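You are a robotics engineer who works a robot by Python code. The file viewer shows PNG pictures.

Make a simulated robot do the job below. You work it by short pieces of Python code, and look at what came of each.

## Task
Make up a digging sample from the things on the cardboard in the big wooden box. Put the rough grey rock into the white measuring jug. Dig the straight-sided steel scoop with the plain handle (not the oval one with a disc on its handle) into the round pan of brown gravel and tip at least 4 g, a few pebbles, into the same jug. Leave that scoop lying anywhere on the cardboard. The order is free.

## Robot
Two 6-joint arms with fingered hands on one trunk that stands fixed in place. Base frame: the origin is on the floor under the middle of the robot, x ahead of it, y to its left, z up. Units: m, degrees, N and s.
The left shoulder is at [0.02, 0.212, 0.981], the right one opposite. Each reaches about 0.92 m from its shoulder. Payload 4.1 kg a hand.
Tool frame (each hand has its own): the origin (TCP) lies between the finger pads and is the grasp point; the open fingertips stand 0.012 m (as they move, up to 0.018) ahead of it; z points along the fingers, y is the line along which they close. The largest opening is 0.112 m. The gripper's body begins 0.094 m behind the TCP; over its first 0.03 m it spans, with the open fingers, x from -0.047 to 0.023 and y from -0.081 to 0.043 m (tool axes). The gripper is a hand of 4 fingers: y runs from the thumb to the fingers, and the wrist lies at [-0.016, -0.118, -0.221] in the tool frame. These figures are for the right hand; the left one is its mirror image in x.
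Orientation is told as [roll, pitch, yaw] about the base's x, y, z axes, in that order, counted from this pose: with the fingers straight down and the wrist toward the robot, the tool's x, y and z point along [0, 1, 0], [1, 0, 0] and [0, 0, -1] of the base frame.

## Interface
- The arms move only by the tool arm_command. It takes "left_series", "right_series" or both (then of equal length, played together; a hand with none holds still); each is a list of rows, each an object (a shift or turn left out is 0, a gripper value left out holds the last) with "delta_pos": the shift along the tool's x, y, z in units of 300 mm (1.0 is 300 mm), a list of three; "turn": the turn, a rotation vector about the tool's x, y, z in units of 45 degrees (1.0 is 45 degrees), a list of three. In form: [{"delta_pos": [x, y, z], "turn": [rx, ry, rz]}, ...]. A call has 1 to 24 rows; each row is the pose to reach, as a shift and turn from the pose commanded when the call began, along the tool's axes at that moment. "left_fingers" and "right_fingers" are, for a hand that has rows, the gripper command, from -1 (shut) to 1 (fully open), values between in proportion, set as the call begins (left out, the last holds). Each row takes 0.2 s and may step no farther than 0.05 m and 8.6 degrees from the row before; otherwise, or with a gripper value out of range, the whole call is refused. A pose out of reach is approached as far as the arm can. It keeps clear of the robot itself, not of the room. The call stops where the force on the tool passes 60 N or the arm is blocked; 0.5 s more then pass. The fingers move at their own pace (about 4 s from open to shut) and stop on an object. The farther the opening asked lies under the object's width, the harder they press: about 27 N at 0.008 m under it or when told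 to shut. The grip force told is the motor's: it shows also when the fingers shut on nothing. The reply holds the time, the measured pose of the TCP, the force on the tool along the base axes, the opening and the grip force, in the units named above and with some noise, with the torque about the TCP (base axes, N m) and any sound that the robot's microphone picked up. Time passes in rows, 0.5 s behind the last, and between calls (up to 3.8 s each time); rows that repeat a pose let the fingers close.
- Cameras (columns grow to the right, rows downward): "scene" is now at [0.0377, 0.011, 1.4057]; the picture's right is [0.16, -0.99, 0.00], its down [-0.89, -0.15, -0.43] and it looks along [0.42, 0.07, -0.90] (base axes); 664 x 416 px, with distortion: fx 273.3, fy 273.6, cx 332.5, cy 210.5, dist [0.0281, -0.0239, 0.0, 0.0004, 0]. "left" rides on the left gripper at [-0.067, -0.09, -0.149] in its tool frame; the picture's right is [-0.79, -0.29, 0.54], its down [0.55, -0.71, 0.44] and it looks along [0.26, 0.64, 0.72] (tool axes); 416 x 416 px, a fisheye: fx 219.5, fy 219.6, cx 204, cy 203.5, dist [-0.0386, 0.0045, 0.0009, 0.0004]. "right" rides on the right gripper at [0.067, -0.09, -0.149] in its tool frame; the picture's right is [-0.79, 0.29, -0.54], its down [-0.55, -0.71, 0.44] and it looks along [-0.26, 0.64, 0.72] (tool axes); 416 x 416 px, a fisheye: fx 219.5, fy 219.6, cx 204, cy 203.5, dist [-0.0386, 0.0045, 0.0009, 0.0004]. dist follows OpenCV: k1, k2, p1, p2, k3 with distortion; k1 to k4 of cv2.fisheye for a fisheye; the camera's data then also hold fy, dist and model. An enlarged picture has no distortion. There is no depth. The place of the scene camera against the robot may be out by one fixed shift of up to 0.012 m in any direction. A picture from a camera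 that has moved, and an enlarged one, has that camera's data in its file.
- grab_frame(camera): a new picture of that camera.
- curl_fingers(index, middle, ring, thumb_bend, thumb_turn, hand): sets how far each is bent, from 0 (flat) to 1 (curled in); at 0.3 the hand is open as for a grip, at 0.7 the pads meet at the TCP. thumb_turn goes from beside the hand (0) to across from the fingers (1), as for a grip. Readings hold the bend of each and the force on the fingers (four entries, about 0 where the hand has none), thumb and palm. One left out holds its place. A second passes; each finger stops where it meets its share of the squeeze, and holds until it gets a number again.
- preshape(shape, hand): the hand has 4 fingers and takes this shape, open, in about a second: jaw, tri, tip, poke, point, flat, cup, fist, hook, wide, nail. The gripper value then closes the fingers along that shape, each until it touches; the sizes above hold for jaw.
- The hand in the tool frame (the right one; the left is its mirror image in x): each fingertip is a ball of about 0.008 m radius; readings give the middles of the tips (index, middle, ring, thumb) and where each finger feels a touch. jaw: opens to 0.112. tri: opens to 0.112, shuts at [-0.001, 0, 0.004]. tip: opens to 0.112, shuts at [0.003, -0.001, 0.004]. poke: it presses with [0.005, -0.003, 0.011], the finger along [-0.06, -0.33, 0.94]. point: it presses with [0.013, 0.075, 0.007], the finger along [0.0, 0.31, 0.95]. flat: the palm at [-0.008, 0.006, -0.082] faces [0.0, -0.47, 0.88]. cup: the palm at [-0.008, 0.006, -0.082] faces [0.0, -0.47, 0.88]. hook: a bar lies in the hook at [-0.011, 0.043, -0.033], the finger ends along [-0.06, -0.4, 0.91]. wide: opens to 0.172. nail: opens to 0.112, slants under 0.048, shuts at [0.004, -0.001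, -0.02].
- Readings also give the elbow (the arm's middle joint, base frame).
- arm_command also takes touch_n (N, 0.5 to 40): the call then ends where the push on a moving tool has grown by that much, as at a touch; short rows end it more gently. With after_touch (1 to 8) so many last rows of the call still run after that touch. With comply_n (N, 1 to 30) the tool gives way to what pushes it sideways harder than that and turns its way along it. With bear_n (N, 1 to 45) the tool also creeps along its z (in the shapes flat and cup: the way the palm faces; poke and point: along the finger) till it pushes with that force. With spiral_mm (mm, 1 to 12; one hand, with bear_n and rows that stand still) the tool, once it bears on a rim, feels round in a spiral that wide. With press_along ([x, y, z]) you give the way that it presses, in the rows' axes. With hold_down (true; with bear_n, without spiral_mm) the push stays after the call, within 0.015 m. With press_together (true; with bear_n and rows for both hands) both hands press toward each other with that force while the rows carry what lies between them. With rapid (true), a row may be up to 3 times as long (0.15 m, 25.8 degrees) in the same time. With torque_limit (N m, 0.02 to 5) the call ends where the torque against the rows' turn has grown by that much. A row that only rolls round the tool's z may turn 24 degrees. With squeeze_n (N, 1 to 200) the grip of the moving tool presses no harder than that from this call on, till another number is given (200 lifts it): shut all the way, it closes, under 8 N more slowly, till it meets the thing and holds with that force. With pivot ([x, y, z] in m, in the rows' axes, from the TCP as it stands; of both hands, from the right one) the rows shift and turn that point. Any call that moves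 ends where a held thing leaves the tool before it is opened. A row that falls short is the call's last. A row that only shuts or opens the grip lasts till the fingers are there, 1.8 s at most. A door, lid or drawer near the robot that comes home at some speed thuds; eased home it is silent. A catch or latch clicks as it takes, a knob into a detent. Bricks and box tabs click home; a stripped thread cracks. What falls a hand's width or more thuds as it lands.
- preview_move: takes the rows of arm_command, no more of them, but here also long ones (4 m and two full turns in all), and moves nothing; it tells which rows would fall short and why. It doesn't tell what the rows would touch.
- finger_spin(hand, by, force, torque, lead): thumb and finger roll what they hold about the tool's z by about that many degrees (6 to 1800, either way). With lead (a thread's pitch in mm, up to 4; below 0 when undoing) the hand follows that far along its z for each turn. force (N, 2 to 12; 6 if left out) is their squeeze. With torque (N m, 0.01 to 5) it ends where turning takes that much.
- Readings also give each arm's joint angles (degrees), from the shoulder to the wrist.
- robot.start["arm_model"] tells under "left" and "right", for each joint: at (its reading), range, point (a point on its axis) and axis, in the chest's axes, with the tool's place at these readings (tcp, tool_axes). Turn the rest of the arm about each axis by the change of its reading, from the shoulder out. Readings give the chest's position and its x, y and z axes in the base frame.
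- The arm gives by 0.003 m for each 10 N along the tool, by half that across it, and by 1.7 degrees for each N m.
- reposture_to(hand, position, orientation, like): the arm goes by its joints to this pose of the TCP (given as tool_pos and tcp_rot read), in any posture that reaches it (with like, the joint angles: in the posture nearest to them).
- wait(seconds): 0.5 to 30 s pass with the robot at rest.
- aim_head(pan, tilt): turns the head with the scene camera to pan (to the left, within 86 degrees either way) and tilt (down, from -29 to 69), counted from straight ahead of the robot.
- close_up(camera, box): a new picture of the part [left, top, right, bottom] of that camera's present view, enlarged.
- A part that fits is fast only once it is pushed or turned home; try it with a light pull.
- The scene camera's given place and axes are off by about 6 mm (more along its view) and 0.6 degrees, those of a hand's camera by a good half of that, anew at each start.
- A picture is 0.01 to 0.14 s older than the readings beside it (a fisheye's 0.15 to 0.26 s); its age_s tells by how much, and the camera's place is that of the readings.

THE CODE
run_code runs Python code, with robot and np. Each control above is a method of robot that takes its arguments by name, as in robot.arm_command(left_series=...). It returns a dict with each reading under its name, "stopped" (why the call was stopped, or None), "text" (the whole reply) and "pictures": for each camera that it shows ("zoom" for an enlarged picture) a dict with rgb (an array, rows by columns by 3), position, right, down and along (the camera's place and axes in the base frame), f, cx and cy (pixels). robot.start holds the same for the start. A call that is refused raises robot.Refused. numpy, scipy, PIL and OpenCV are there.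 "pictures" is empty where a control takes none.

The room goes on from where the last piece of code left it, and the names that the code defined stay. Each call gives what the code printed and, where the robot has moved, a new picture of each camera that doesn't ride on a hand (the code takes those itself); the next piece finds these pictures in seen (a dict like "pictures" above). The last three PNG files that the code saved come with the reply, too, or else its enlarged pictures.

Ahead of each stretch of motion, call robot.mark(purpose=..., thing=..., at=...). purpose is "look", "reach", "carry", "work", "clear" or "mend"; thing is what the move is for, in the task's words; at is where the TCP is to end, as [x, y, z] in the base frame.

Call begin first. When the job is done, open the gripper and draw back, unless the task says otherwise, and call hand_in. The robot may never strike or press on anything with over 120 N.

Request:
begin()

```text
The code runs in /workdir/runs/start0.
time_s: 0.0
left_tool_pos: [0.5718, 0.254, 0.6158]
left_tcp_rot: [-0.1, 0.1, -0.1]
left_force: [0.2, -0.9, 0.0]
left_wrist_torque: [0.01, 0.02, -0.03]
left_finger_gap: 0.1115
left_gripper_force: 0.2
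left_shape: jaw
left_bend: [0.3, 0.3, 0.3, 0.3, 0.97]
left_finger forces: [0.0, 0.0, 0.1, 0.1, 0.0, 0.0]
left_fingertips: [[-0.0122, 0.0634, 0.0046], [0.0109, 0.0639, 0.0038], [0.034, 0.064, -0.0002], [0.001, -0.0636, 0.002]]
left_joint angles: [6.6, 61.0, 0.0, 99.0, 31.1, -23.0, -46.7]
left_elbow: [0.3599, 0.3006, 1.1062]
right_tool_pos: [0.4539, -0.2291, 0.6378]
right_tcp_rot: [0.1, 0.0, -0.1]
right_force: [0.3, -0.6, -0.1]
right_wrist_torque: [0.02, 0.04, 0.02]
right_finger_gap: 0.1115
right_gripper_force: 0.0
right_shape: jaw
right_bend: [0.3, 0.3, 0.3, 0.3, 0.97]
right_finger forces: [0.0, 0.0, 0.1, 0.1, 0.0, 0.0]
right_fingertips: [[0.0121, 0.0628, 0.0037], [-0.0104, 0.0645, 0.0038], [-0.0343, 0.0641, 0.0001], [0.0008, -0.0639, 0.0025]]
right_joint angles: [2.7, 55.9, 0.0, 129.0, 19.9, -45.9, -28.7]
right_elbow: [0.3458, -0.2916, 1.1389]
chest position: [0.0002, -0.0003, 0.9812]
chest axes: [[1.0, 0.0, 0.0], [0.0, 1.0, 0.0], [0.0, 0.0, 1.0]]
head pan, tilt: [9.3, 64.8]
at 0 s; pictures: scene
```

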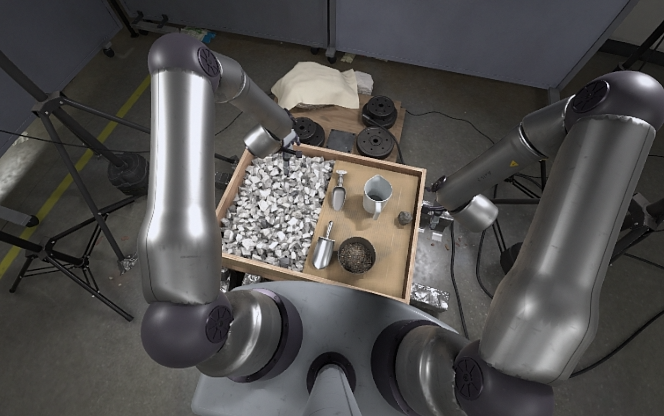

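```python
from PIL import Image
import json
def save(p,name,scale=1):
    im=Image.fromarray(np.asarray(p['rgb']).astype(np.uint8))
    if scale!=1: im=im.resize((int(im.width*scale),int(im.height*scale)),Image.LANCZOS)
    im.save(name)
print(robot.start.keys())
p=robot.start['pictures']['scene']
print({k:v for k,v in p.items() if k!='rgb'})
z=robot.close_up(camera='scene',box=[295,150,445,300])
zp=z['pictures']['zoom']
print({k:v for k,v in zp.items() if k!='rgb'}, zp['rgb'].shape)
save(zp,'z0.png')
print(json.dumps(robot.start['arm_model'],default=str))
gl=robot.grab_frame(camera='left');gr=robot.grab_frame(camera='right')
save(gl['pictures']['left'],'l.png',2);save(gr['pictures']['right'],'r.png',2)
print({k:v for k,v in gr['pictures']['right'].items() if k!='rgb'})
```

```text
dict_keys(['stopped', 'text', 'time_s', 'left_tool_pos', 'left_tcp_rot', 'left_force', 'left_wrist_torque', 'left_finger_gap', 'left_gripper_force', 'left_shape', 'left_bend', 'left_finger forces', 'left_fingertips', 'left_joint angles', 'left_elbow', 'right_tool_pos', 'right_tcp_rot', 'right_force', 'right_wrist_torque', 'right_finger_gap', 'right_gripper_force', 'right_shape', 'right_bend', 'right_finger forces', 'right_fingertips', 'right_joint angles', 'right_elbow', 'chest position', 'chest axes', 'head pan, tilt', 'pictures', 'arm_model'])
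{'position': array([0.0377, 0.011 , 1.4057]), 'right': array([ 0.1608, -0.987 ,  0.    ]), 'down': array([-0.893 , -0.1455, -0.4259]), 'along': array([ 0.4203,  0.0685, -0.9048]), 'f': 273.3, 'cx': 332.5, 'cy': 210.5, 'fy': 273.6, 'dist': array([ 0.0281, -0.0239,  0.    ,  0.0004,  0.    ]), 'model': 'radial', 'age_s': 0.117}
{'position': array([0.0377, 0.011 , 1.4057]), 'right': array([ 0.1608, -0.987 ,  0.    ]), 'down': array([-0.893 , -0.1455, -0.4259]), 'along': array([ 0.4203,  0.0685, -0.9048]), 'f': 759.1, 'cx': 228.5, 'cy': 167.4, 'age_s': 0.117} (415, 664, 3)
{"left": {"at": [6.65, 61.02, 0.0, 98.97, 31.07, -23.02, -46.69], "range": [[-129.0, 129.0], [-84.0, 118.0], [0.0, 0.0], [2.0, 147.0], [-164.0, 164.0], [-115.0, 115.0], [-172.0, 172.0]], "point": [[0.02, 0.1566, -0.1514], [0.02, 0.2119, 0.0], [0.117, 0.2411, 0.0469], [0.3609, 0.3002, 0.1259], [0.4254, 0.2825, 0.0557], [0.4539, 0.271, -0.1429], [0.4961, 0.271, -0.1987]], "axis": [[0.0, 0.3429, 0.9394], [-0.1158, 0.9331, -0.3406], [0.0, 0.0, 0.0], [-0.1158, 0.9331, -0.3406], [-0.3399, 0.285, 0.8963], [-0.5808, 0.6859, -0.4384], [-0.6021, 0.0005, 0.7985]], "slides": [false, false, false, false, false, false, false], "tcp": [0.5722, 0.2544, -0.3642], "tool_axes": [[0.0002, 1.0, -0.0004], [1.0, -0.0002, 0.0003], [0.0003, -0.0004, -1.0]]}, "right": {"at": [2.74, 55.91, 0.0, 128.95, 19.91, -45.92, -28.73], "range": [[-129.0, 129.0], [-84.0, 118.0], [0.0, 0.0], [2.0, 147.0], [-164.0, 164.0], [-115.0, 115.0], [-172.0, 172.0]], "point": [[0.02, -0.1566, -0.1514], [0.02, -0.2119, 0.0], [0.1124, -0.2375, 0.0573], [0.3482, -0.2879, 0.1624], [0.3768, -0.2574, 0.0749], [0.3366, -0.2463, -0.1217], [0.3787, -0.2463, -0.1776]], "axis": [[0.0, 0.3429, -0.9394], [0.0478, 0.9383, 0.3425], [0.0, 0.0, 0.0], [0.0478, 0.9383, 0.3425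], [-0.0846, 0.3455, -0.9346], [0.3839, 0.8769, 0.2894], [0.6018, 0.0002, -0.7987]], "slides": [false, false, false, false, false, false, false], "tcp": [0.4548, -0.2298, -0.343], "tool_axes": [[-0.0001, 1.0, 0.0001], [1.0, 0.0001, -0.0001], [-0.0001, 0.0001, -1.0]]}}
{'position': array([ 0.3664, -0.1637,  0.7867]), 'right': array([ 0.2832, -0.7938,  0.5382]), 'down': array([-0.7108, -0.5505, -0.4379]), 'along': array([ 0.6439, -0.2585, -0.7202]), 'f': 219.5, 'cx': 204.0, 'cy': 203.5, 'fy': 219.6, 'dist': array([-0.0386,  0.0045,  0.0009,  0.0004]), 'model': 'fisheye', 'age_s': 0.225}
at 0 s; pictures: z0.png, l.png, r.png
```

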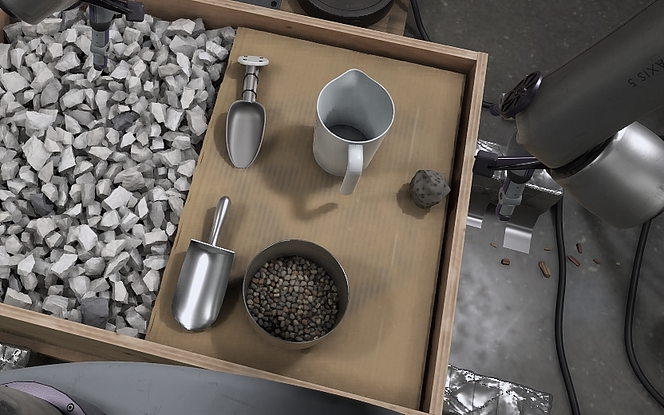

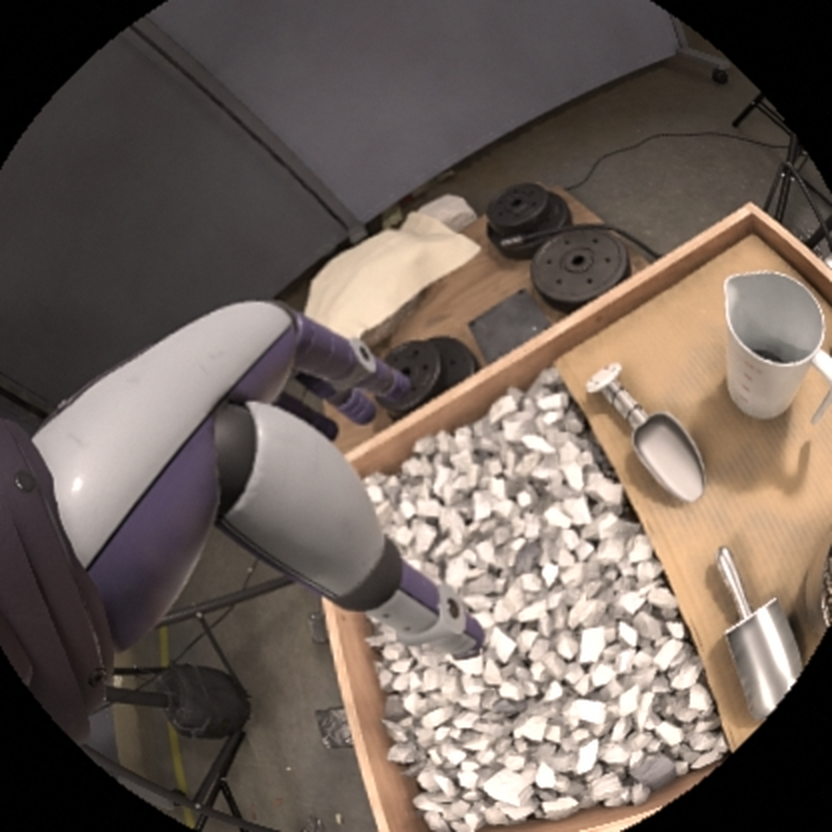

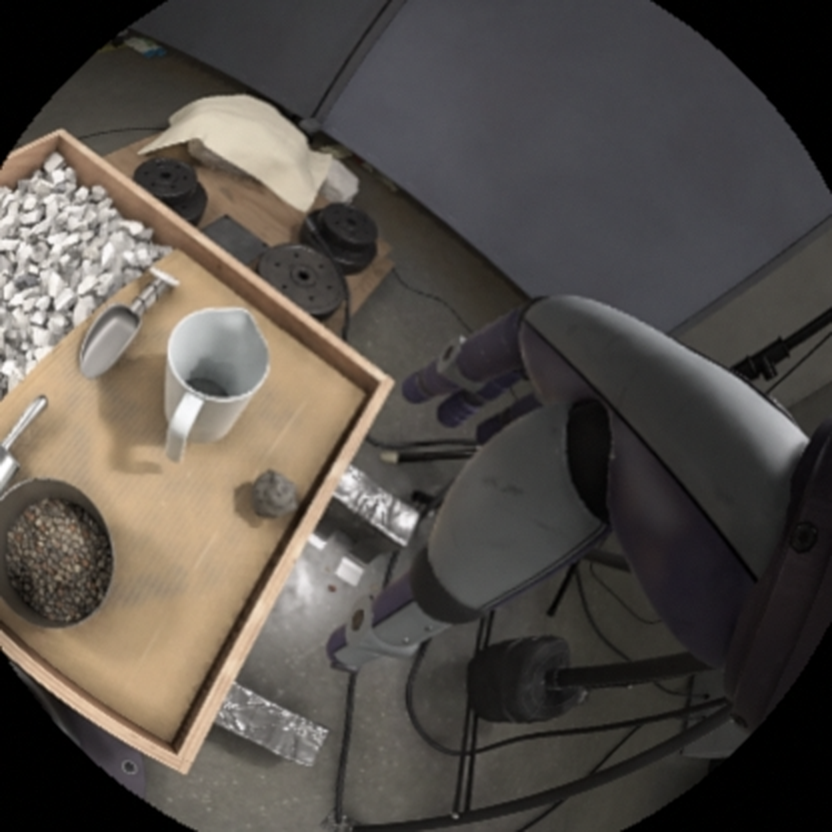

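```python
import cv2
from scipy.spatial.transform import Rotation as Rot
np.set_printoptions(precision=4,suppress=True,linewidth=150)
def ray(p,u,v):
    f=p['f'];fy=p.get('fy',f)
    K=np.array([[f,0,p['cx']],[0,fy,p['cy']],[0,0,1.]])
    pt=np.array([[[u,v]]],float)
    if p.get('model')=='fisheye': x,y=cv2.fisheye.undistortPoints(pt,K,np.array(p['dist'],float))[0,0]
    elif p.get('model')=='radial': x,y=cv2.undistortPoints(pt,K,np.array(p['dist'],float))[0,0]
    else: x,y=(u-p['cx'])/f,(v-p['cy'])/fy
    d=x*np.array(p['right'])+y*np.array(p['down'])+np.array(p['along'])
    return np.array(p['position'],float),d/np.linalg.norm(d)
def proj(p,X):
    X=np.atleast_2d(np.array(X,float))-np.array(p['position'])
    c=np.stack([X@np.array(p['right']),X@np.array(p['down']),X@np.array(p['along'])],1)
    f=p['f'];fy=p.get('fy',f)
    K=np.array([[f,0,p['cx']],[0,fy,p['cy']],[0,0,1.]])
    if p.get('model')=='fisheye': return cv2.fisheye.projectPoints(c[:,None,:],np.zeros(3),np.zeros(3),K,np.array(p['dist'],float))[0][:,0]
    d=np.array(p['dist'],float) if p.get('model')=='radial' else np.zeros(5)
    return cv2.projectPoints(c,np.zeros(3),np.zeros(3),K,d)[0][:,0]
def tri(*obs):
    A=np.zeros((3,3));b=np.zeros(3);rs=[]
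    for p,u,v in obs:
        o,d=ray(p,u,v);M=np.eye(3)-np.outer(d,d);A+=M;b+=M@o;rs.append((o,M))
    X=np.linalg.solve(A,b)
    return X,[round(float(np.linalg.norm(M@(X-o)))*1000,1) for o,M in rs]
def onz(p,u,v,z):
    o,d=ray(p,u,v);return o+d*(z-o[2])/d[2]
def zoom(cam,box,name=None,scale=1):
    p=robot.close_up(camera=cam,box=[int(b) for b in box])['pictures']['zoom']
    if name: save(p,name,scale)
    return p
S0=robot.start['pictures']['scene'];L0=gl['pictures']['left'];R0=gr['pictures']['right']
zs1=zoom('scene',[300,215,400,278],'a.png',1.5)
zl1=zoom('left',[330,260,416,370],'b.png',2)
zr1=zoom('right',[0,185,110,325],'c.png',2)
for q in (zs1,zl1,zr1): print({k:v for k,v in q.items() if k!='rgb'},q['rgb'].shape)
```

```text
{'position': array([0.0377, 0.011 , 1.4057]), 'right': array([ 0.1608, -0.987 ,  0.    ]), 'down': array([-0.893 , -0.1455, -0.4259]), 'along': array([ 0.4203,  0.0685, -0.9048]), 'f': 1804.2, 'cx': 216.7, 'cy': -29.6, 'age_s': 0.117} (415, 664, 3)
{'position': array([0.4818, 0.1882, 0.7679]), 'right': array([-0.2859, -0.7928, -0.5382]), 'down': array([-0.7103,  0.5523, -0.4364]), 'along': array([ 0.6433,  0.2575, -0.7211]), 'f': 226.0, 'cx': -68.8, 'cy': -68.8, 'age_s': 0.202} (416, 416, 3)
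{'position': array([ 0.3664, -0.1637,  0.7867]), 'right': array([ 0.2832, -0.7938,  0.5382]), 'down': array([-0.7108, -0.5505, -0.4379]), 'along': array([ 0.6439, -0.2585, -0.7202]), 'f': 182.9, 'cx': 392.0, 'cy': 23.6, 'age_s': 0.225} (416, 416, 3)
at 0 s; pictures: a.png, b.png, c.png
```

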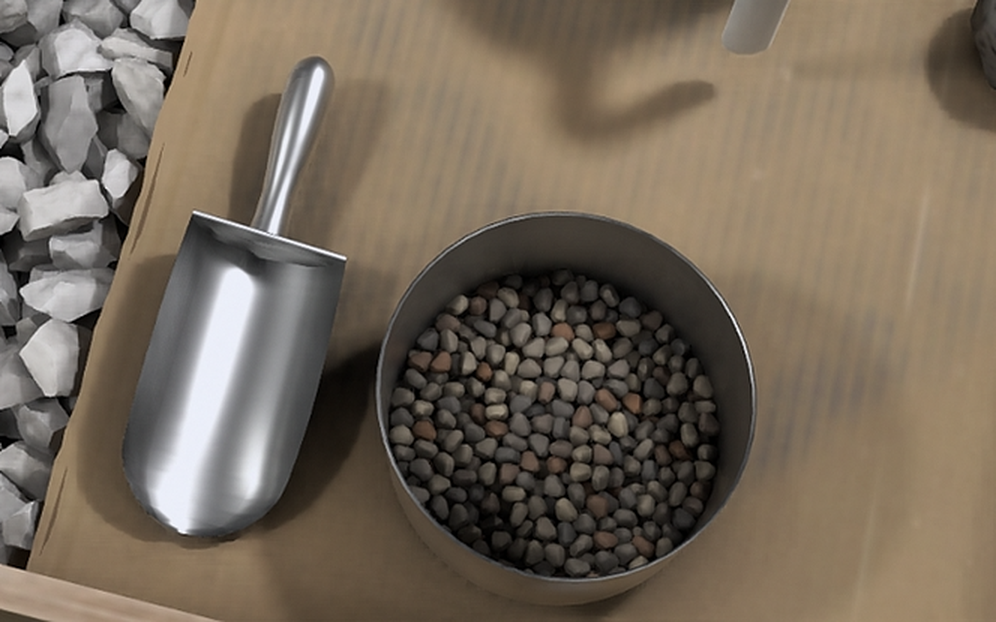

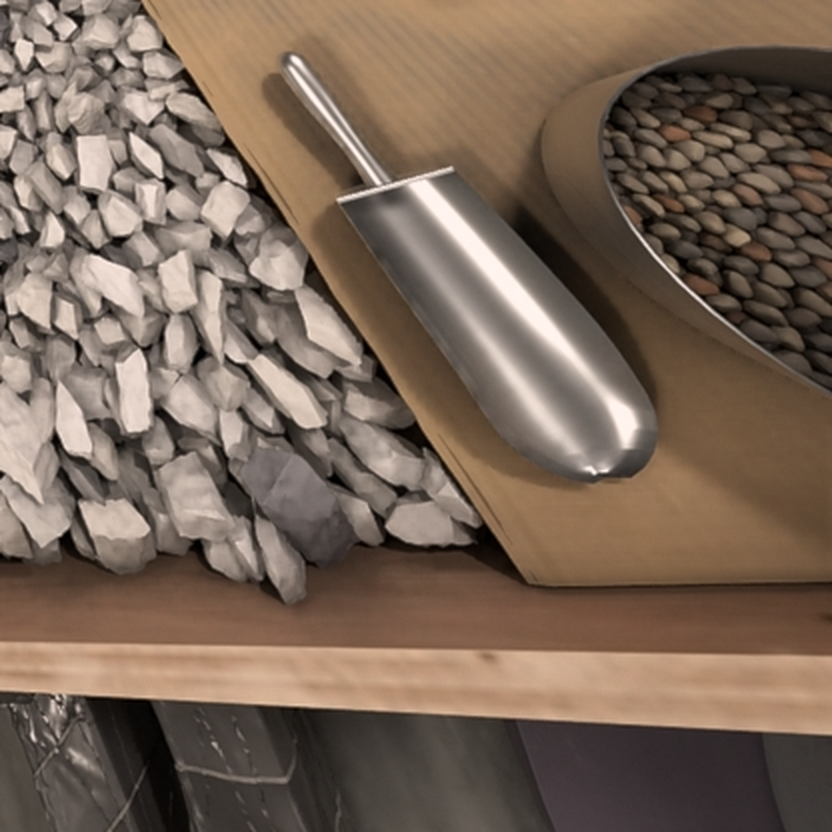

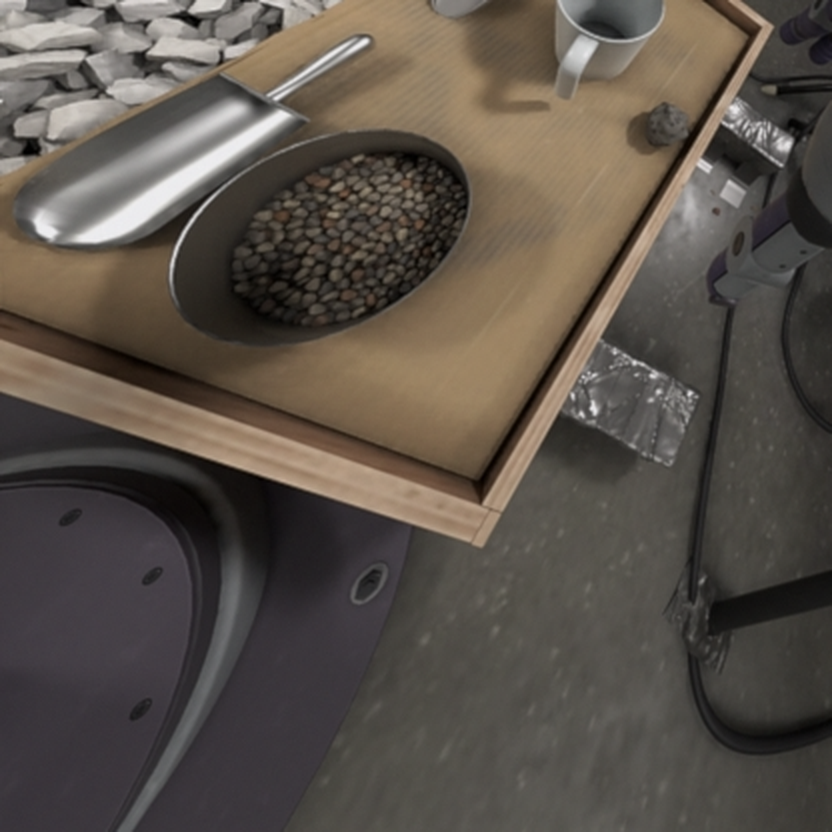

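```python
def zoom_at(cam,P,X,half,name=None,scale=2):
    u,v=proj(P,X)[0]
    W,H=P['rgb'].shape[1],P['rgb'].shape[0]
    hw=half*W/H
    b=[max(0,u-hw),max(0,v-half),min(W,u+hw),min(H,v+half)]
    return zoom(cam,np.round(b),name,scale)
pts={'hend':[(zs1,316/1.5,60/1.5),(zl1,288/2,54/2),(zr1,372/2,39/2)],
'backL':[(zs1,193/1.5,212/1.5),(zl1,338/2,201/2),(zr1,221/2,75/2)],
'backR':[(zs1,346/1.5,258/1.5),(zl1,454/2,168/2),(zr1,309/2,120/2)],
'tip':[(zs1,185/1.5,535/1.5),(zl1,610/2,478/2),(zr1,22/2,230/2)]}
for k,v in pts.items(): print(k,*tri(*v),tri(v[1],v[2]))
zs2=zoom('scene',[290,218,376,272],'a.png',1.5)
zl2=zoom('left',[352,268,402,318],'b.png',2)
zr2=zoom('right',[0,190,50,240],'c.png',2)
```

```text
hend [0.5079 0.0947 0.2649] [6.7, 2.7, 6.2] (array([0.506 , 0.0967, 0.2565]), [2.4, 2.4])
backL [0.423  0.1355 0.2765] [6.3, 3.2, 7.0] (array([0.4199, 0.1384, 0.2662]), [3.0, 3.0])
backR [0.4186 0.0666 0.2644] [4.9, 2.8, 5.5] (array([0.4164, 0.0683, 0.2573]), [2.8, 2.8])
tip [0.2931 0.1175 0.2601] [4.9, 5.0, 5.6] (array([0.2939, 0.12  , 0.261 ]), [4.6, 4.6])
at 0 s; pictures: a.png, b.png, c.png
```

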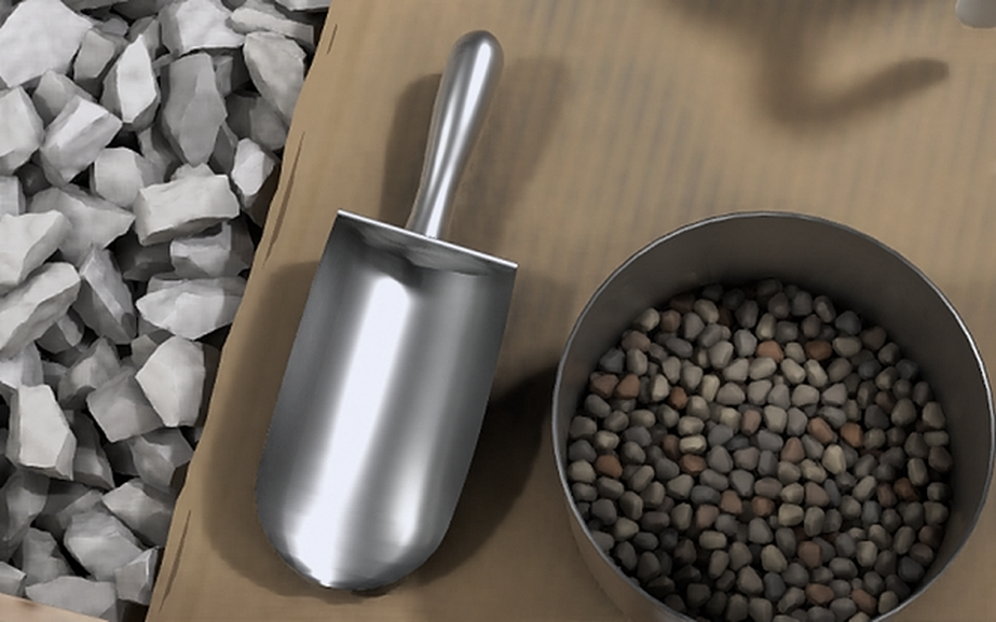

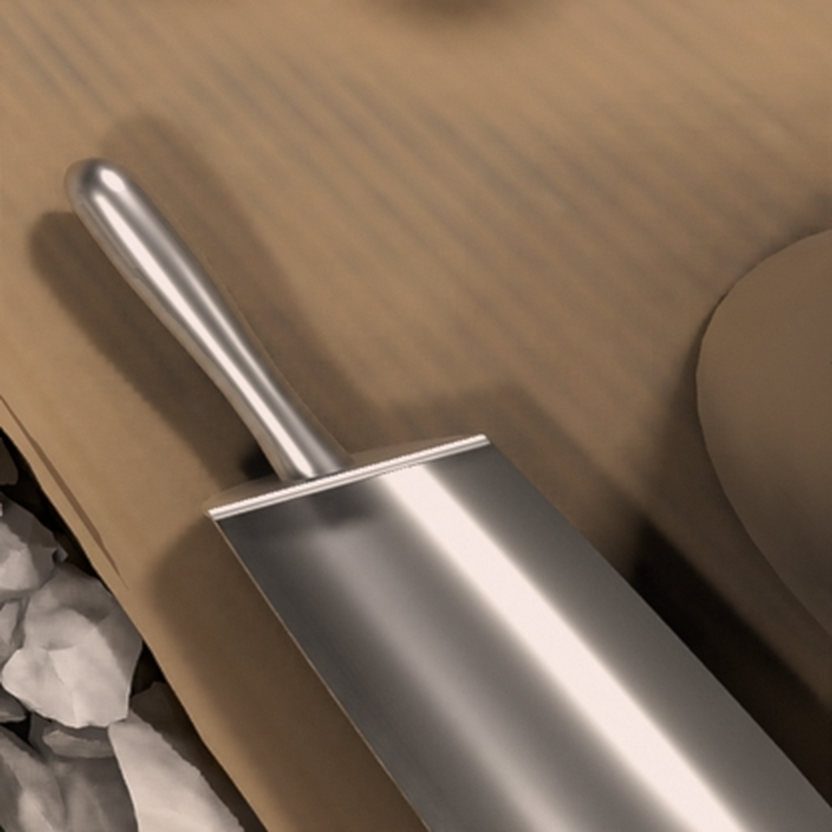

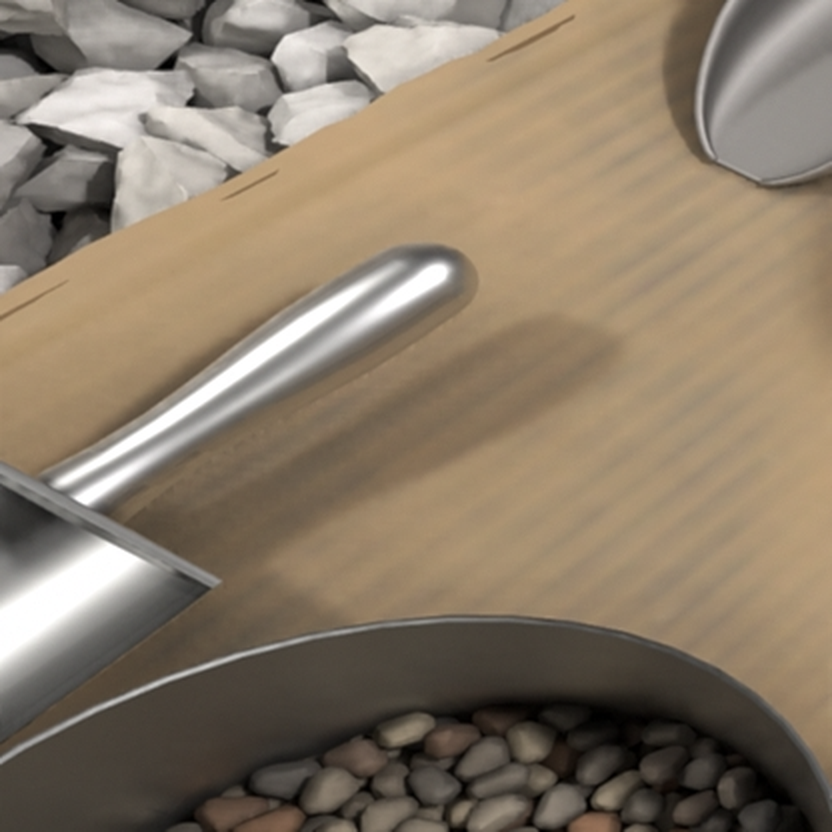

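```python
zs3=zoom('scene',[340,170,436,230],'a.png',1.5)
zl3=zoom('left',[345,125,416,215],'b.png',2)
zr3=zoom('right',[70,145,190,270],'c.png',2)
for q in (zs3,zl3,zr3): print({k:v for k,v in q.items() if k in('f','cx','cy')})
```

```text
{'f': 1893.8, 'cx': -51.3, 'cy': 279.8}
{'f': 441.6, 'cx': -338.1, 'cy': 328.8}
{'f': 602.1, 'cx': 451.2, 'cy': 193.5}
at 0 s; pictures: a.png, b.png, c.png
```

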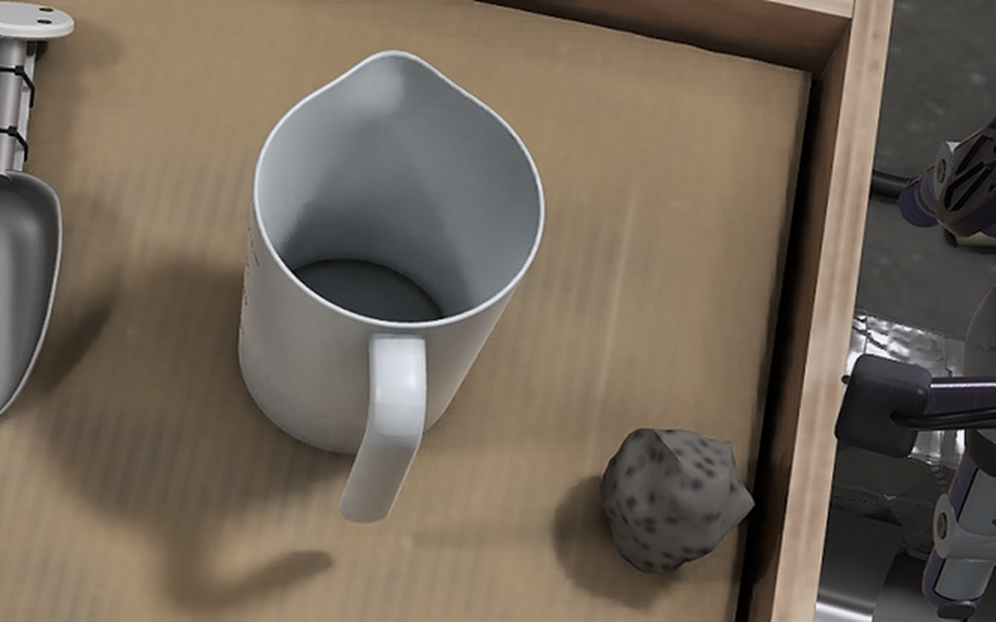

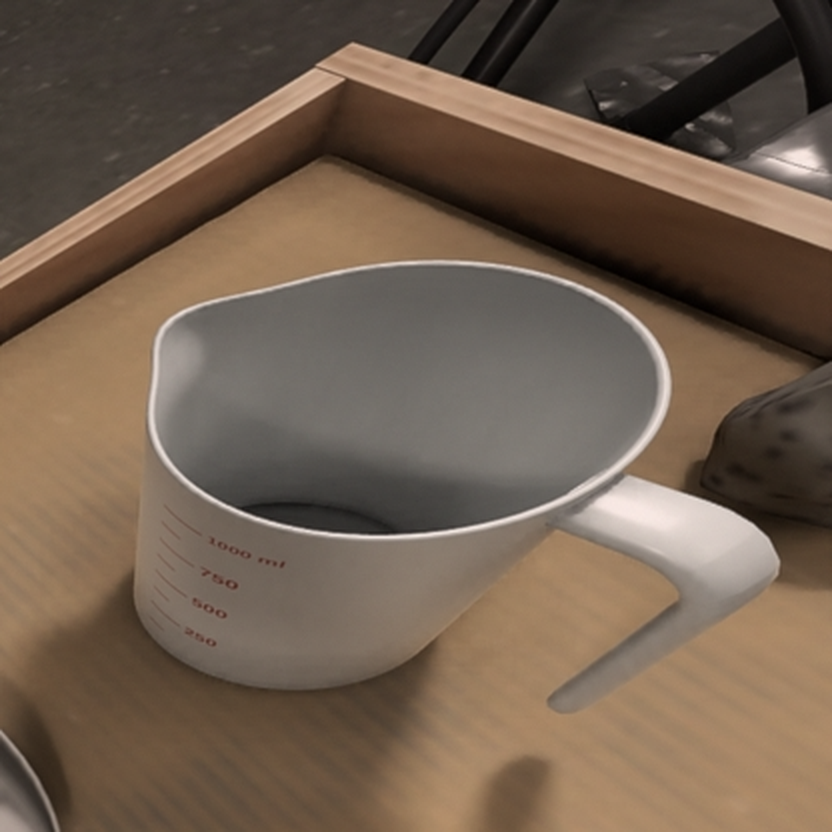

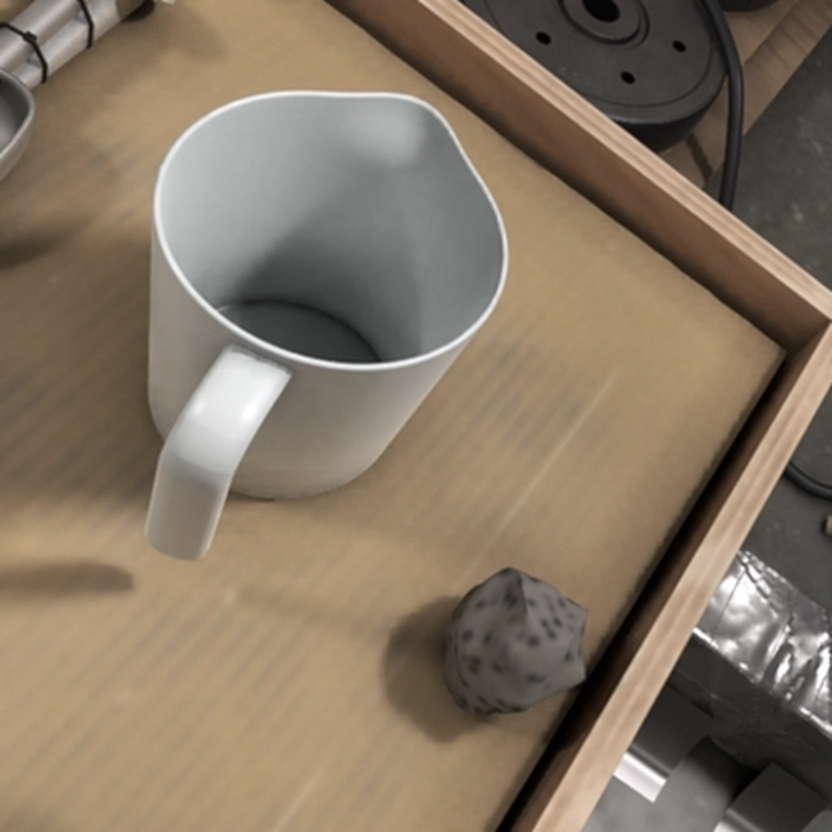

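```python
X0,X1,Y0,Y1=0.20,0.85,-0.32,0.60;RES=0.0008
def grid(z):
    xs=np.arange(X1,X0,-RES);ys=np.arange(Y1,Y0,-RES)
    XX,YY=np.meshgrid(xs,ys,indexing='ij')
    return np.stack([XX,YY,np.full_like(XX,z)],-1)
def tiles(cam,P,step,size):
    W,H=P['rgb'].shape[1],P['rgb'].shape[0]
    G=grid(0.25)[::25,::25].reshape(-1,3)
    uv=proj(P,G);uv=uv[(uv[:,0]>=0)&(uv[:,0]<W)&(uv[:,1]>=0)&(uv[:,1]<H)]
    out=[]
    sw=int(size*W/H);tw=int(step*W/H)
    for u in range(0,W,tw):
        for v in range(0,H,step):
            if ((uv[:,0]>=u)&(uv[:,0]<u+tw)&(uv[:,1]>=v)&(uv[:,1]<v+step)).any():
                u0=min(max(0,u-(sw-tw)//2),W-sw);v0=min(max(0,v-(size-step)//2),H-size)
                try: out.append(zoom(cam,[u0,v0,u0+sw,v0+size]))
                except Exception as e: print(e)
    return out
def mosaic(ts,z):
    G=grid(z);img=np.zeros(G.shape,np.float32);best=np.zeros(G.shape[:2])
    for p in ts:
        D=G-np.array(p['position']);a=D@np.array(p['along'])
        u=(D@np.array(p['right']))/a*p['f']+p['cx'];v=(D@np.array(p['down']))/a*p['f']+p['cy']
        H,W=p['rgb'].shape[:2]
        m=np.minimum(np.minimum(u,W-1-u),np.minimum(v,H-1-v))*(a>0)
        w=np.clip(m,0,30)*p['f']
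        r=cv2.remap(p['rgb'].astype(np.uint8),u.astype(np.float32),v.astype(np.float32),cv2.INTER_LINEAR)
        k=w>best;img[k]=r[k];best[k]=w[k]
    return img.astype(np.uint8)
TS={'scene':tiles('scene',S0,55,70),'left':tiles('left',L0,50,60),'right':tiles('right',R0,50,60)}
print({k:len(v) for k,v in TS.items()})
M={k:mosaic(v,0.24) for k,v in TS.items()}
for k in M: Image.fromarray(M[k]).save('m_'+k+'.png')
```

```text
{'scene': 12, 'left': 35, 'right': 23}
at 0 s; pictures: m_scene.png, m_left.png, m_right.png
```

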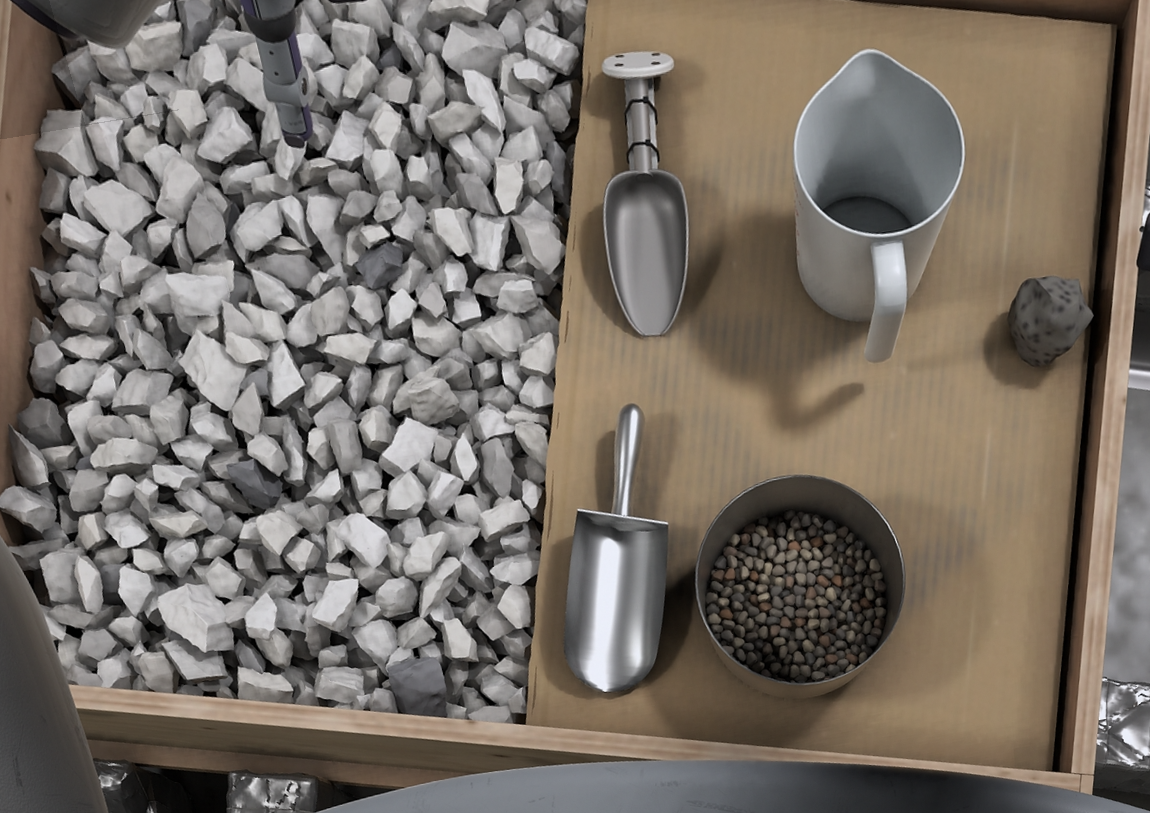

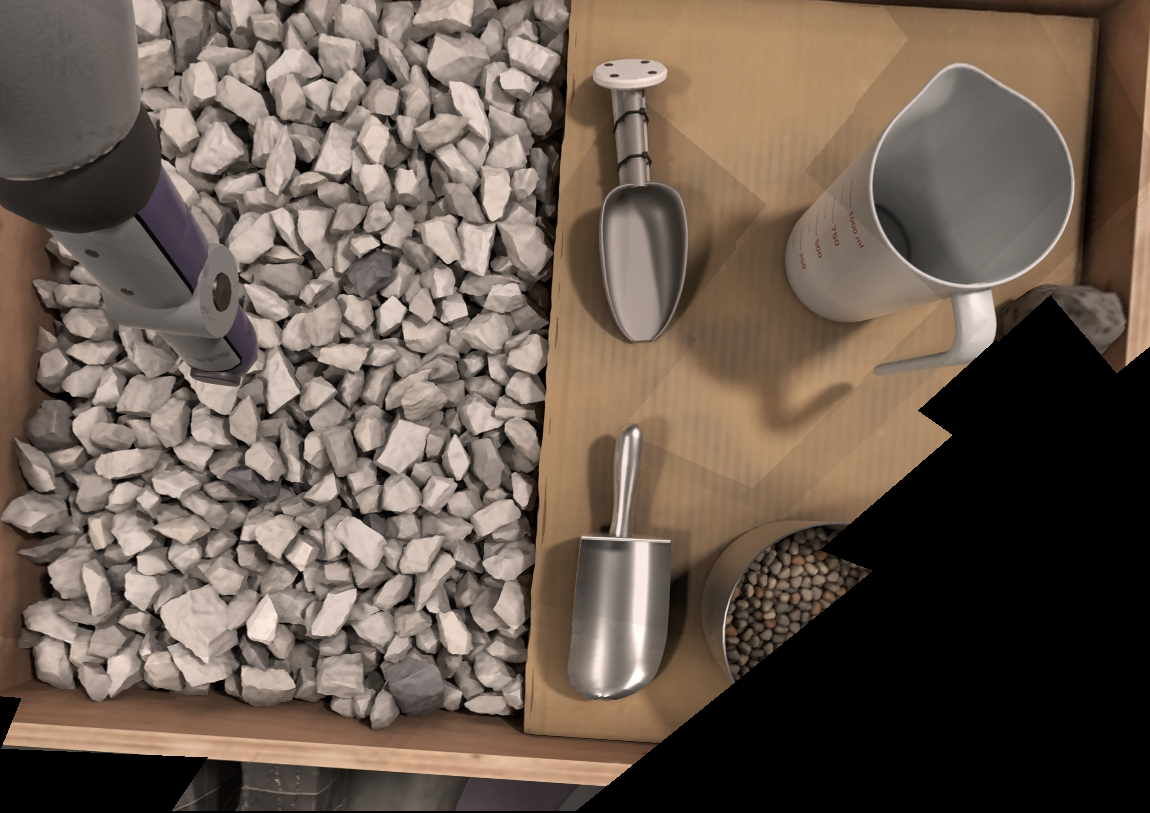

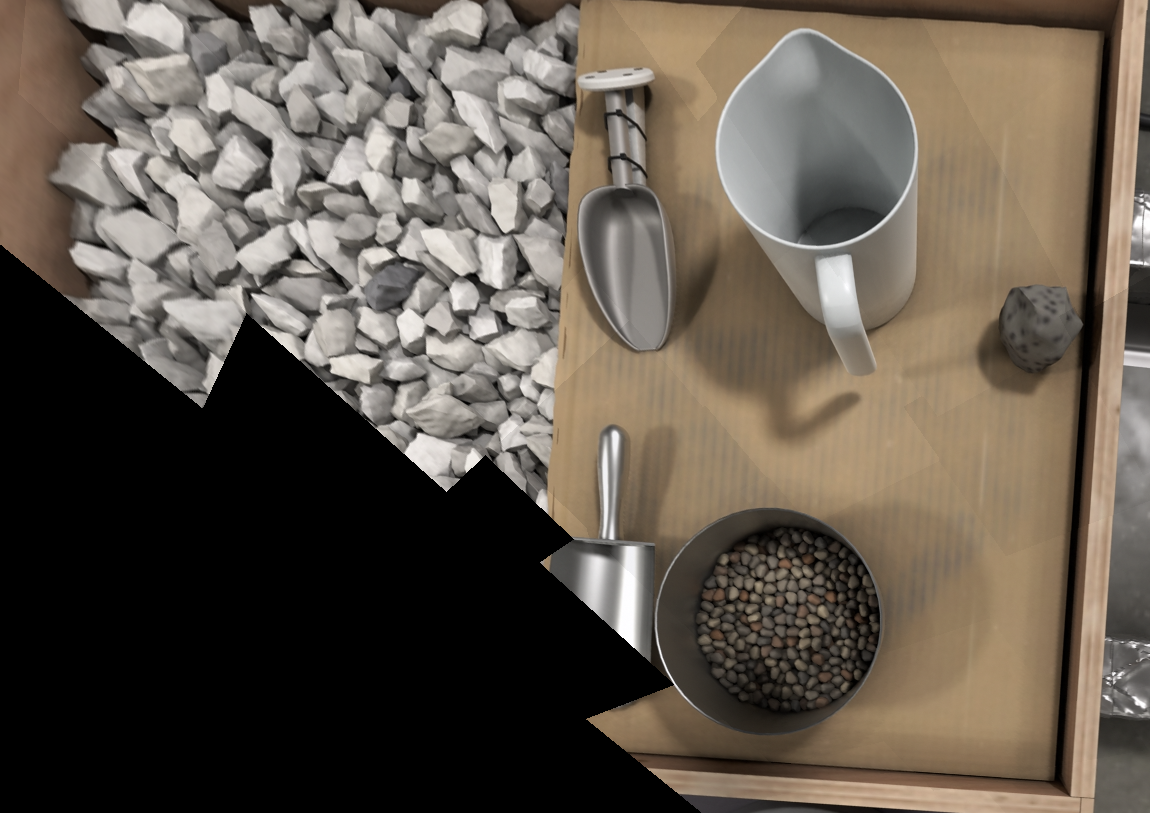

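```python
from scipy.optimize import least_squares
P0={'scene':S0,'left':L0,'right':R0}
def m2X(u,v,z=0.24): return np.array([X1-v*RES,Y1-u*RES,z])
sift=cv2.SIFT_create(8000,contrastThreshold=0.02)
F={k:sift.detectAndCompute(cv2.cvtColor(M[k],cv2.COLOR_RGB2GRAY),None) for k in M}
bf=cv2.BFMatcher()
matches=[]
for a,b in (('scene','left'),('scene','right'),('left','right')):
    ms=bf.knnMatch(F[a][1],F[b][1],k=2);n=0
    for m,m2 in ms:
        if m.distance<0.7*m2.distance:
            pa=F[a][0][m.queryIdx].pt;pb=F[b][0][m.trainIdx].pt
            if np.hypot(pa[0]-pb[0],pa[1]-pb[1])<80:
                matches.append((a,b,m2X(*pa),m2X(*pb)));n+=1
    print(a,b,n)
names=['scene','left','right']
ia=np.array([names.index(m[0]) for m in matches]);ib=np.array([names.index(m[1]) for m in matches])
C=np.array([P0[k]['position'] for k in names])
da=np.array([m[2] for m in matches])-C[ia];db=np.array([m[3] for m in matches])-C[ib]
da/=np.linalg.norm(da,axis=1)[:,None];db/=np.linalg.norm(db,axis=1)[:,None]
sig=np.array([[.007,.007,.009]+[np.radians(.5)]*3,[.003]*3+[np.radians(.3)]*3,[.003]*3+[np.radians(.3)]*3])
def gaps(x):
    x=x.reshape(3,6);Rm=Rot.from_rotvec(x[:,3:]).as_matrix();Cc=C+x[:,:3]
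    A=np.einsum('nij,nj->ni',Rm[ia],da);B=np.einsum('nij,nj->ni',Rm[ib],db)
    n=np.cross(A,B);n/=np.linalg.norm(n,axis=1)[:,None]
    return np.sum((Cc[ia]-Cc[ib])*n,1)
def res(x):
    g=gaps(x)/0.0006
    return np.concatenate([np.sign(g)*np.sqrt(np.log1p(g*g)),(x.reshape(3,6)/sig).ravel()])
x=least_squares(lambda x:np.concatenate([gaps(x)/0.001,(x.reshape(3,6)/sig).ravel()]),np.zeros(18),loss='soft_l1',x_scale=sig.ravel()).x
x=least_squares(res,x,x_scale=sig.ravel()).x
BA=x.reshape(3,6);print(BA[:,:3],np.degrees(BA[:,3:]));print(np.percentile(abs(gaps(x)),[50,80,95]))
def fix(p,cam):
    b=BA[names.index(cam)];Rm=Rot.from_rotvec(b[3:]).as_matrix();P=P0[cam]
    A0=np.array([P['right'],P['down'],P['along']]).T;A=np.array([p['right'],p['down'],p['along']]).T
    A2=A@(A0.T@Rm@A0);q=dict(p);q['position']=np.array(p['position'])+A@(A0.T@b[:3])
    q['right'],q['down'],q['along']=A2.T
    return q
def mtri(**kw):
    A=np.zeros((3,3));b=np.zeros(3);rs=[]
    for k,(u,v) in kw.items():
        i=names.index(k);d=Rot.from_rotvec(BA[i,3:]).apply(m2X(u,v)-C[i]);d/=np.linalg.norm(d);o=C[i]+BA[i,:3]
        Mm=np.eye(3)-np.outer(d,d);A+=Mm;b+=Mm@o;rs.append((o,Mm))
    X=np.linalg.solve(A,b);return X,[round(float(np.linalg.norm(Mm@(X-o)))*1000,1) for o,Mm in rs]
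def X2m(X): return ((Y1-X[1])/RES,(X1-X[0])/RES)
PT=[]
for m,g in zip(matches,gaps(x)):
    if abs(g)<0.001: PT.append(mtri(**{m[0]:X2m(m[2]),m[1]:X2m(m[3])})[0])
PT=np.array(PT)
k=np.hypot(PT[:,0]-.36,PT[:,1]+.035)<.07
print('gravel',k.sum(),np.percentile(PT[k,2],[5,25,50,75,95]))
print(PT[(PT[:,1]<0.15)&~k])
```

```text
scene left 419
scene right 205
left right 38
[[-0.004   0.0033 -0.0074]
 [-0.0013 -0.0031  0.0011]
 [ 0.002   0.0025 -0.0003]] [[-0.3328 -0.0342  1.0093]
 [ 0.1198  0.2371 -0.1813]
 [ 0.0298 -0.0841 -0.1887]]
[0.0002 0.0005 0.0015]
gravel 113 [0.2617 0.264  0.265  0.2659 0.2673]
[[ 0.6022  0.1351  0.2396]
 [ 0.7461  0.1311  0.2469]
 [ 0.5945  0.1221  0.2367]
 [ 0.7645  0.1127  0.2764]
 [ 0.7844  0.1108  0.2568]
 [ 0.573   0.1019  0.2362]
 [ 0.5747  0.0974  0.2406]
 [ 0.7239  0.0917  0.2685]
 [ 0.6884  0.0895  0.2673]
 [ 0.6786  0.0796  0.2679]
 [ 0.5359 -0.0465  0.2372]
 [ 0.6527  0.1458  0.2369]
 [ 0.5093  0.1022  0.2638]
 [ 0.5059  0.0962  0.2754]
 [ 0.5683  0.0936  0.2384]
 [ 0.6882  0.0894  0.2674]
 [ 0.6079  0.0234  0.2368]
 [ 0.4059  0.0188  0.2666]
 [ 0.5102 -0.0272  0.2388]
 [ 0.5337 -0.0462  0.2424]
 [ 0.4624 -0.0656  0.2881]
 [ 0.536  -0.0736  0.2279]
 [ 0.528  -0.21    0.2508]
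 [ 0.5786 -0.2016  0.2891]
 [ 0.5664 -0.2041  0.2846]
 [ 0.5759 -0.2049  0.2914]
 [ 0.5428 -0.2192  0.2372]
 [ 0.5616 -0.208   0.2895]
 [ 0.5541 -0.2144  0.2691]
 [ 0.5658 -0.2108  0.2932]
 [ 0.5942 -0.2142  0.3017]
 [ 0.5503 -0.226   0.2596]
 [ 0.5517 -0.2245  0.269 ]
 [ 0.5583 -0.2207  0.2901]
 [ 0.5728 -0.2161  0.3108]
 [ 0.5764 -0.2162  0.311 ]
 [ 0.5777 -0.2176  0.3109]
 [ 0.5754 -0.2203  0.3122]
 [ 0.5636 -0.2223  0.3049]
 [ 0.5507 -0.2302  0.2796]
 [ 0.5853 -0.2256  0.3058]
 [ 0.5805 -0.2254  0.3083]
 [ 0.5677 -0.2256  0.3089]
 [ 0.5534 -0.2322  0.2833]
 [ 0.5757 -0.2257  0.3109]
 [ 0.5714 -0.2256  0.3121]
 [ 0.5714 -0.2256  0.3121]
 [ 0.5363 -0.2414  0.2501]
 [ 0.5858 -0.2305  0.3042]
 [ 0.5808 -0.2305  0.3068]
 [ 0.5505 -0.2371  0.2817]
 [ 0.5732 -0.2307  0.3106]
 [ 0.5732 -0.2307  0.3106]
 [ 0.5592 -0.2347  0.2969]
 [ 0.5884 -0.235   0.3016]
 [ 0.5825 -0.2374  0.3039]
 [ 0.2665 -0.2557  0.2769]
 [ 0.2712 -0.2562  0.2769]
 [ 0.2712 -0.2562  0.2769]
 [ 0.3112 -0.2625  0.2776]
 [ 0.3427 -0.264   0.2763]
 [ 0.8224 -0.2697  0.2346]
 [ 0.8224 -0.2697  0.2346]
 [ 0.4302 -0.2699  0.2784]
 [ 0.5225 -0.2742  0.2726]
 [ 0.527  -0.2729  0.2779]
 [ 0.6812 -0.2853  0.2735]
 [ 0.7006 -0.2874  0.2708]
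 [ 0.7071 -0.2862  0.2799]
 [ 0.6945 -0.2898  0.2716]
 [ 0.5686  0.0936  0.2382]
 [ 0.6883  0.0895  0.2671]
 [ 0.5732  0.0667  0.2386]
 [ 0.511  -0.0263  0.2355]
 [ 0.5353 -0.0456  0.2389]
 [ 0.62   -0.2805  0.2757]]
at 0 s; pictures: none, as the robot has not moved
```

```python
def mray(k,u,v):
    i=names.index(k);d=Rot.from_rotvec(BA[i,3:]).apply(m2X(u,v)-C[i]);return C[i]+BA[i,:3],d/np.linalg.norm(d)
def monz(k,u,v,z):
    o,d=mray(k,u,v);return o+d*(z-o[2])/d[2]
def fitcirc(obs,x0):
    def r(x): return [np.hypot(*(monz(k,u,v,x[2])[:2]-x[:2]))-x[3] for k,u,v in obs]
    s=least_squares(r,x0);return s.x,np.round(s.fun*1000,1)
pan=[('scene',696,580),('scene',905,580),('scene',800,475),('scene',800,684),('right',656,620),('right',883,620),('right',770,508),('right',770,734),('left',724,640),('left',835,523),('left',760,552)]
print('pan',fitcirc(pan,[.36,-.03,.3,.08]))
jug=[('scene',794,152),('scene',965,152),('scene',880,238),('right',716,150),('right',918,150),('right',817,251),('left',870,183),('left',1075,183),('left',972,286)]
print('jug',fitcirc(jug,[.63,-.08,.4,.06]))
print('spout',mtri(scene=(868,49),left=(960,63),right=(804,28)))
print('jug handle end',mtri(scene=(879,361),left=(876,371),right=(861,374)))
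print('jug handle bend',mtri(scene=(890,295),left=(985,350),right=(838,315)))
print('hend',mtri(scene=(631,404),left=(632,424),right=(613,424)))
print('backL',mtri(scene=(577,510),left=(581,537)))
print('backR',mtri(scene=(668,523),left=(671,541),right=(655,544)))
print('tip',mtri(scene=(610,692),left=(606,699)))
print('rock R',mtri(scene=(1093,316),right=(1082,324)))
print('rock top',mtri(scene=(1036,278),right=(1016,287)))
print('card corners',mtri(scene=(1116,25),left=(1097,18),right=(1104,31)),mtri(scene=(587,5),left=(573,0),right=(583,8)),monz('right',1053,779,.237),monz('left',525,732,.237))
print('rim inner',monz('right',1072,797,.277),monz('right',1121,5,.277),monz('right',1093,812,.277),monz('right',650,770,.277))
f1=fix(zs1,'scene');f2=fix(zl1,'left');f3=fix(zr1,'right')
for k,v in pts.items(): print(k,*tri(*[(f,)+o[1:] for f,o in zip((f1,f2,f3),v)]))
g1=fix(zs2,'scene');g2=fix(zl2,'left');g3=fix(zr2,'right')
print('backR',tri((g1,517/1.5,265/1.5),(g2,487/2,437/2),(g3,220/2,582/2)))
print('backL',tri((g1,338/1.5,211/1.5),(g2,209/2,513/2),(f3,221/2,75/2)))
print('ball',tri((g1,477/1.5,57/1.5),(g2,98/2,191/2),(g3,428/2,285/2)))
zs4=zoom('scene',[362,192,448,246],'a.png',1.5)
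zr4=zoom('right',[116,226,158,268],'c.png',2)
zl4=zoom('left',[380,165,416,215],'b.png',2)
```

```text
pan (array([ 0.3582, -0.034 ,  0.3184,  0.0775]), array([ 0. , -0. ,  0.1, -0.2,  0.1,  0.4, -0.1, -0.1,  0. , -0.6,  0.3]))
jug (array([ 0.638 , -0.0809,  0.3836,  0.0596]), array([ 0. ,  0. ,  0.6,  0.2, -0.2,  0.6, -0.2,  0.2, -1.1]))
spout (array([ 0.7086, -0.0726,  0.3847]), [1.2, 0.4, 0.8])
jug handle end (array([ 0.546 , -0.0917,  0.2635]), [2.9, 1.2, 1.8])
jug handle bend (array([ 0.5424, -0.0915,  0.3778]), [1.4, 1.1, 0.4])
hend (array([0.5062, 0.0973, 0.2698]), [0.3, 0.6, 0.5])
backL (array([0.421 , 0.137 , 0.2769]), [0.1, 0.1])
backR (array([0.4162, 0.0673, 0.2656]), [0.2, 0.2, 0.1])
tip (array([0.2883, 0.1131, 0.2441]), [1.1, 1.1])
rock R (array([ 0.5742, -0.2552,  0.286 ]), [0.4, 0.4])
rock top (array([ 0.5831, -0.2034,  0.3245]), [0.6, 0.6])
card corners (array([ 0.8316, -0.2825,  0.236 ]), [0.6, 0.6, 0.5]) (array([0.8471, 0.1388, 0.2344]), [7.1, 2.3, 4.7]) [ 0.2288 -0.2395  0.237 ] [0.2588 0.1787 0.237 ]
rim inner [ 0.2255 -0.2479  0.277 ] [ 0.8162 -0.2866  0.277 ] [ 0.2143 -0.2635  0.277 ] [0.2466 0.0665 0.277 ]
hend [0.505  0.0959 0.2665] [1.8, 1.0, 1.2]
backL [0.4205 0.1365 0.2764] [0.7, 0.1, 0.7]
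backR [0.4163 0.0676 0.2661] [0.4, 0.1, 0.4]
tip [0.2909 0.118  0.2606] [7.7, 3.3, 6.9]
backR (array([0.4165, 0.0676, 0.2657]), [0.2, 0.1, 0.2])
backL (array([0.4209, 0.1367, 0.276 ]), [0.8, 0.2, 1.0])
ball (array([0.4979, 0.0983, 0.2616]), [0.9, 0.7, 0.4])
at 0 s; pictures: a.png, c.png, b.png
```

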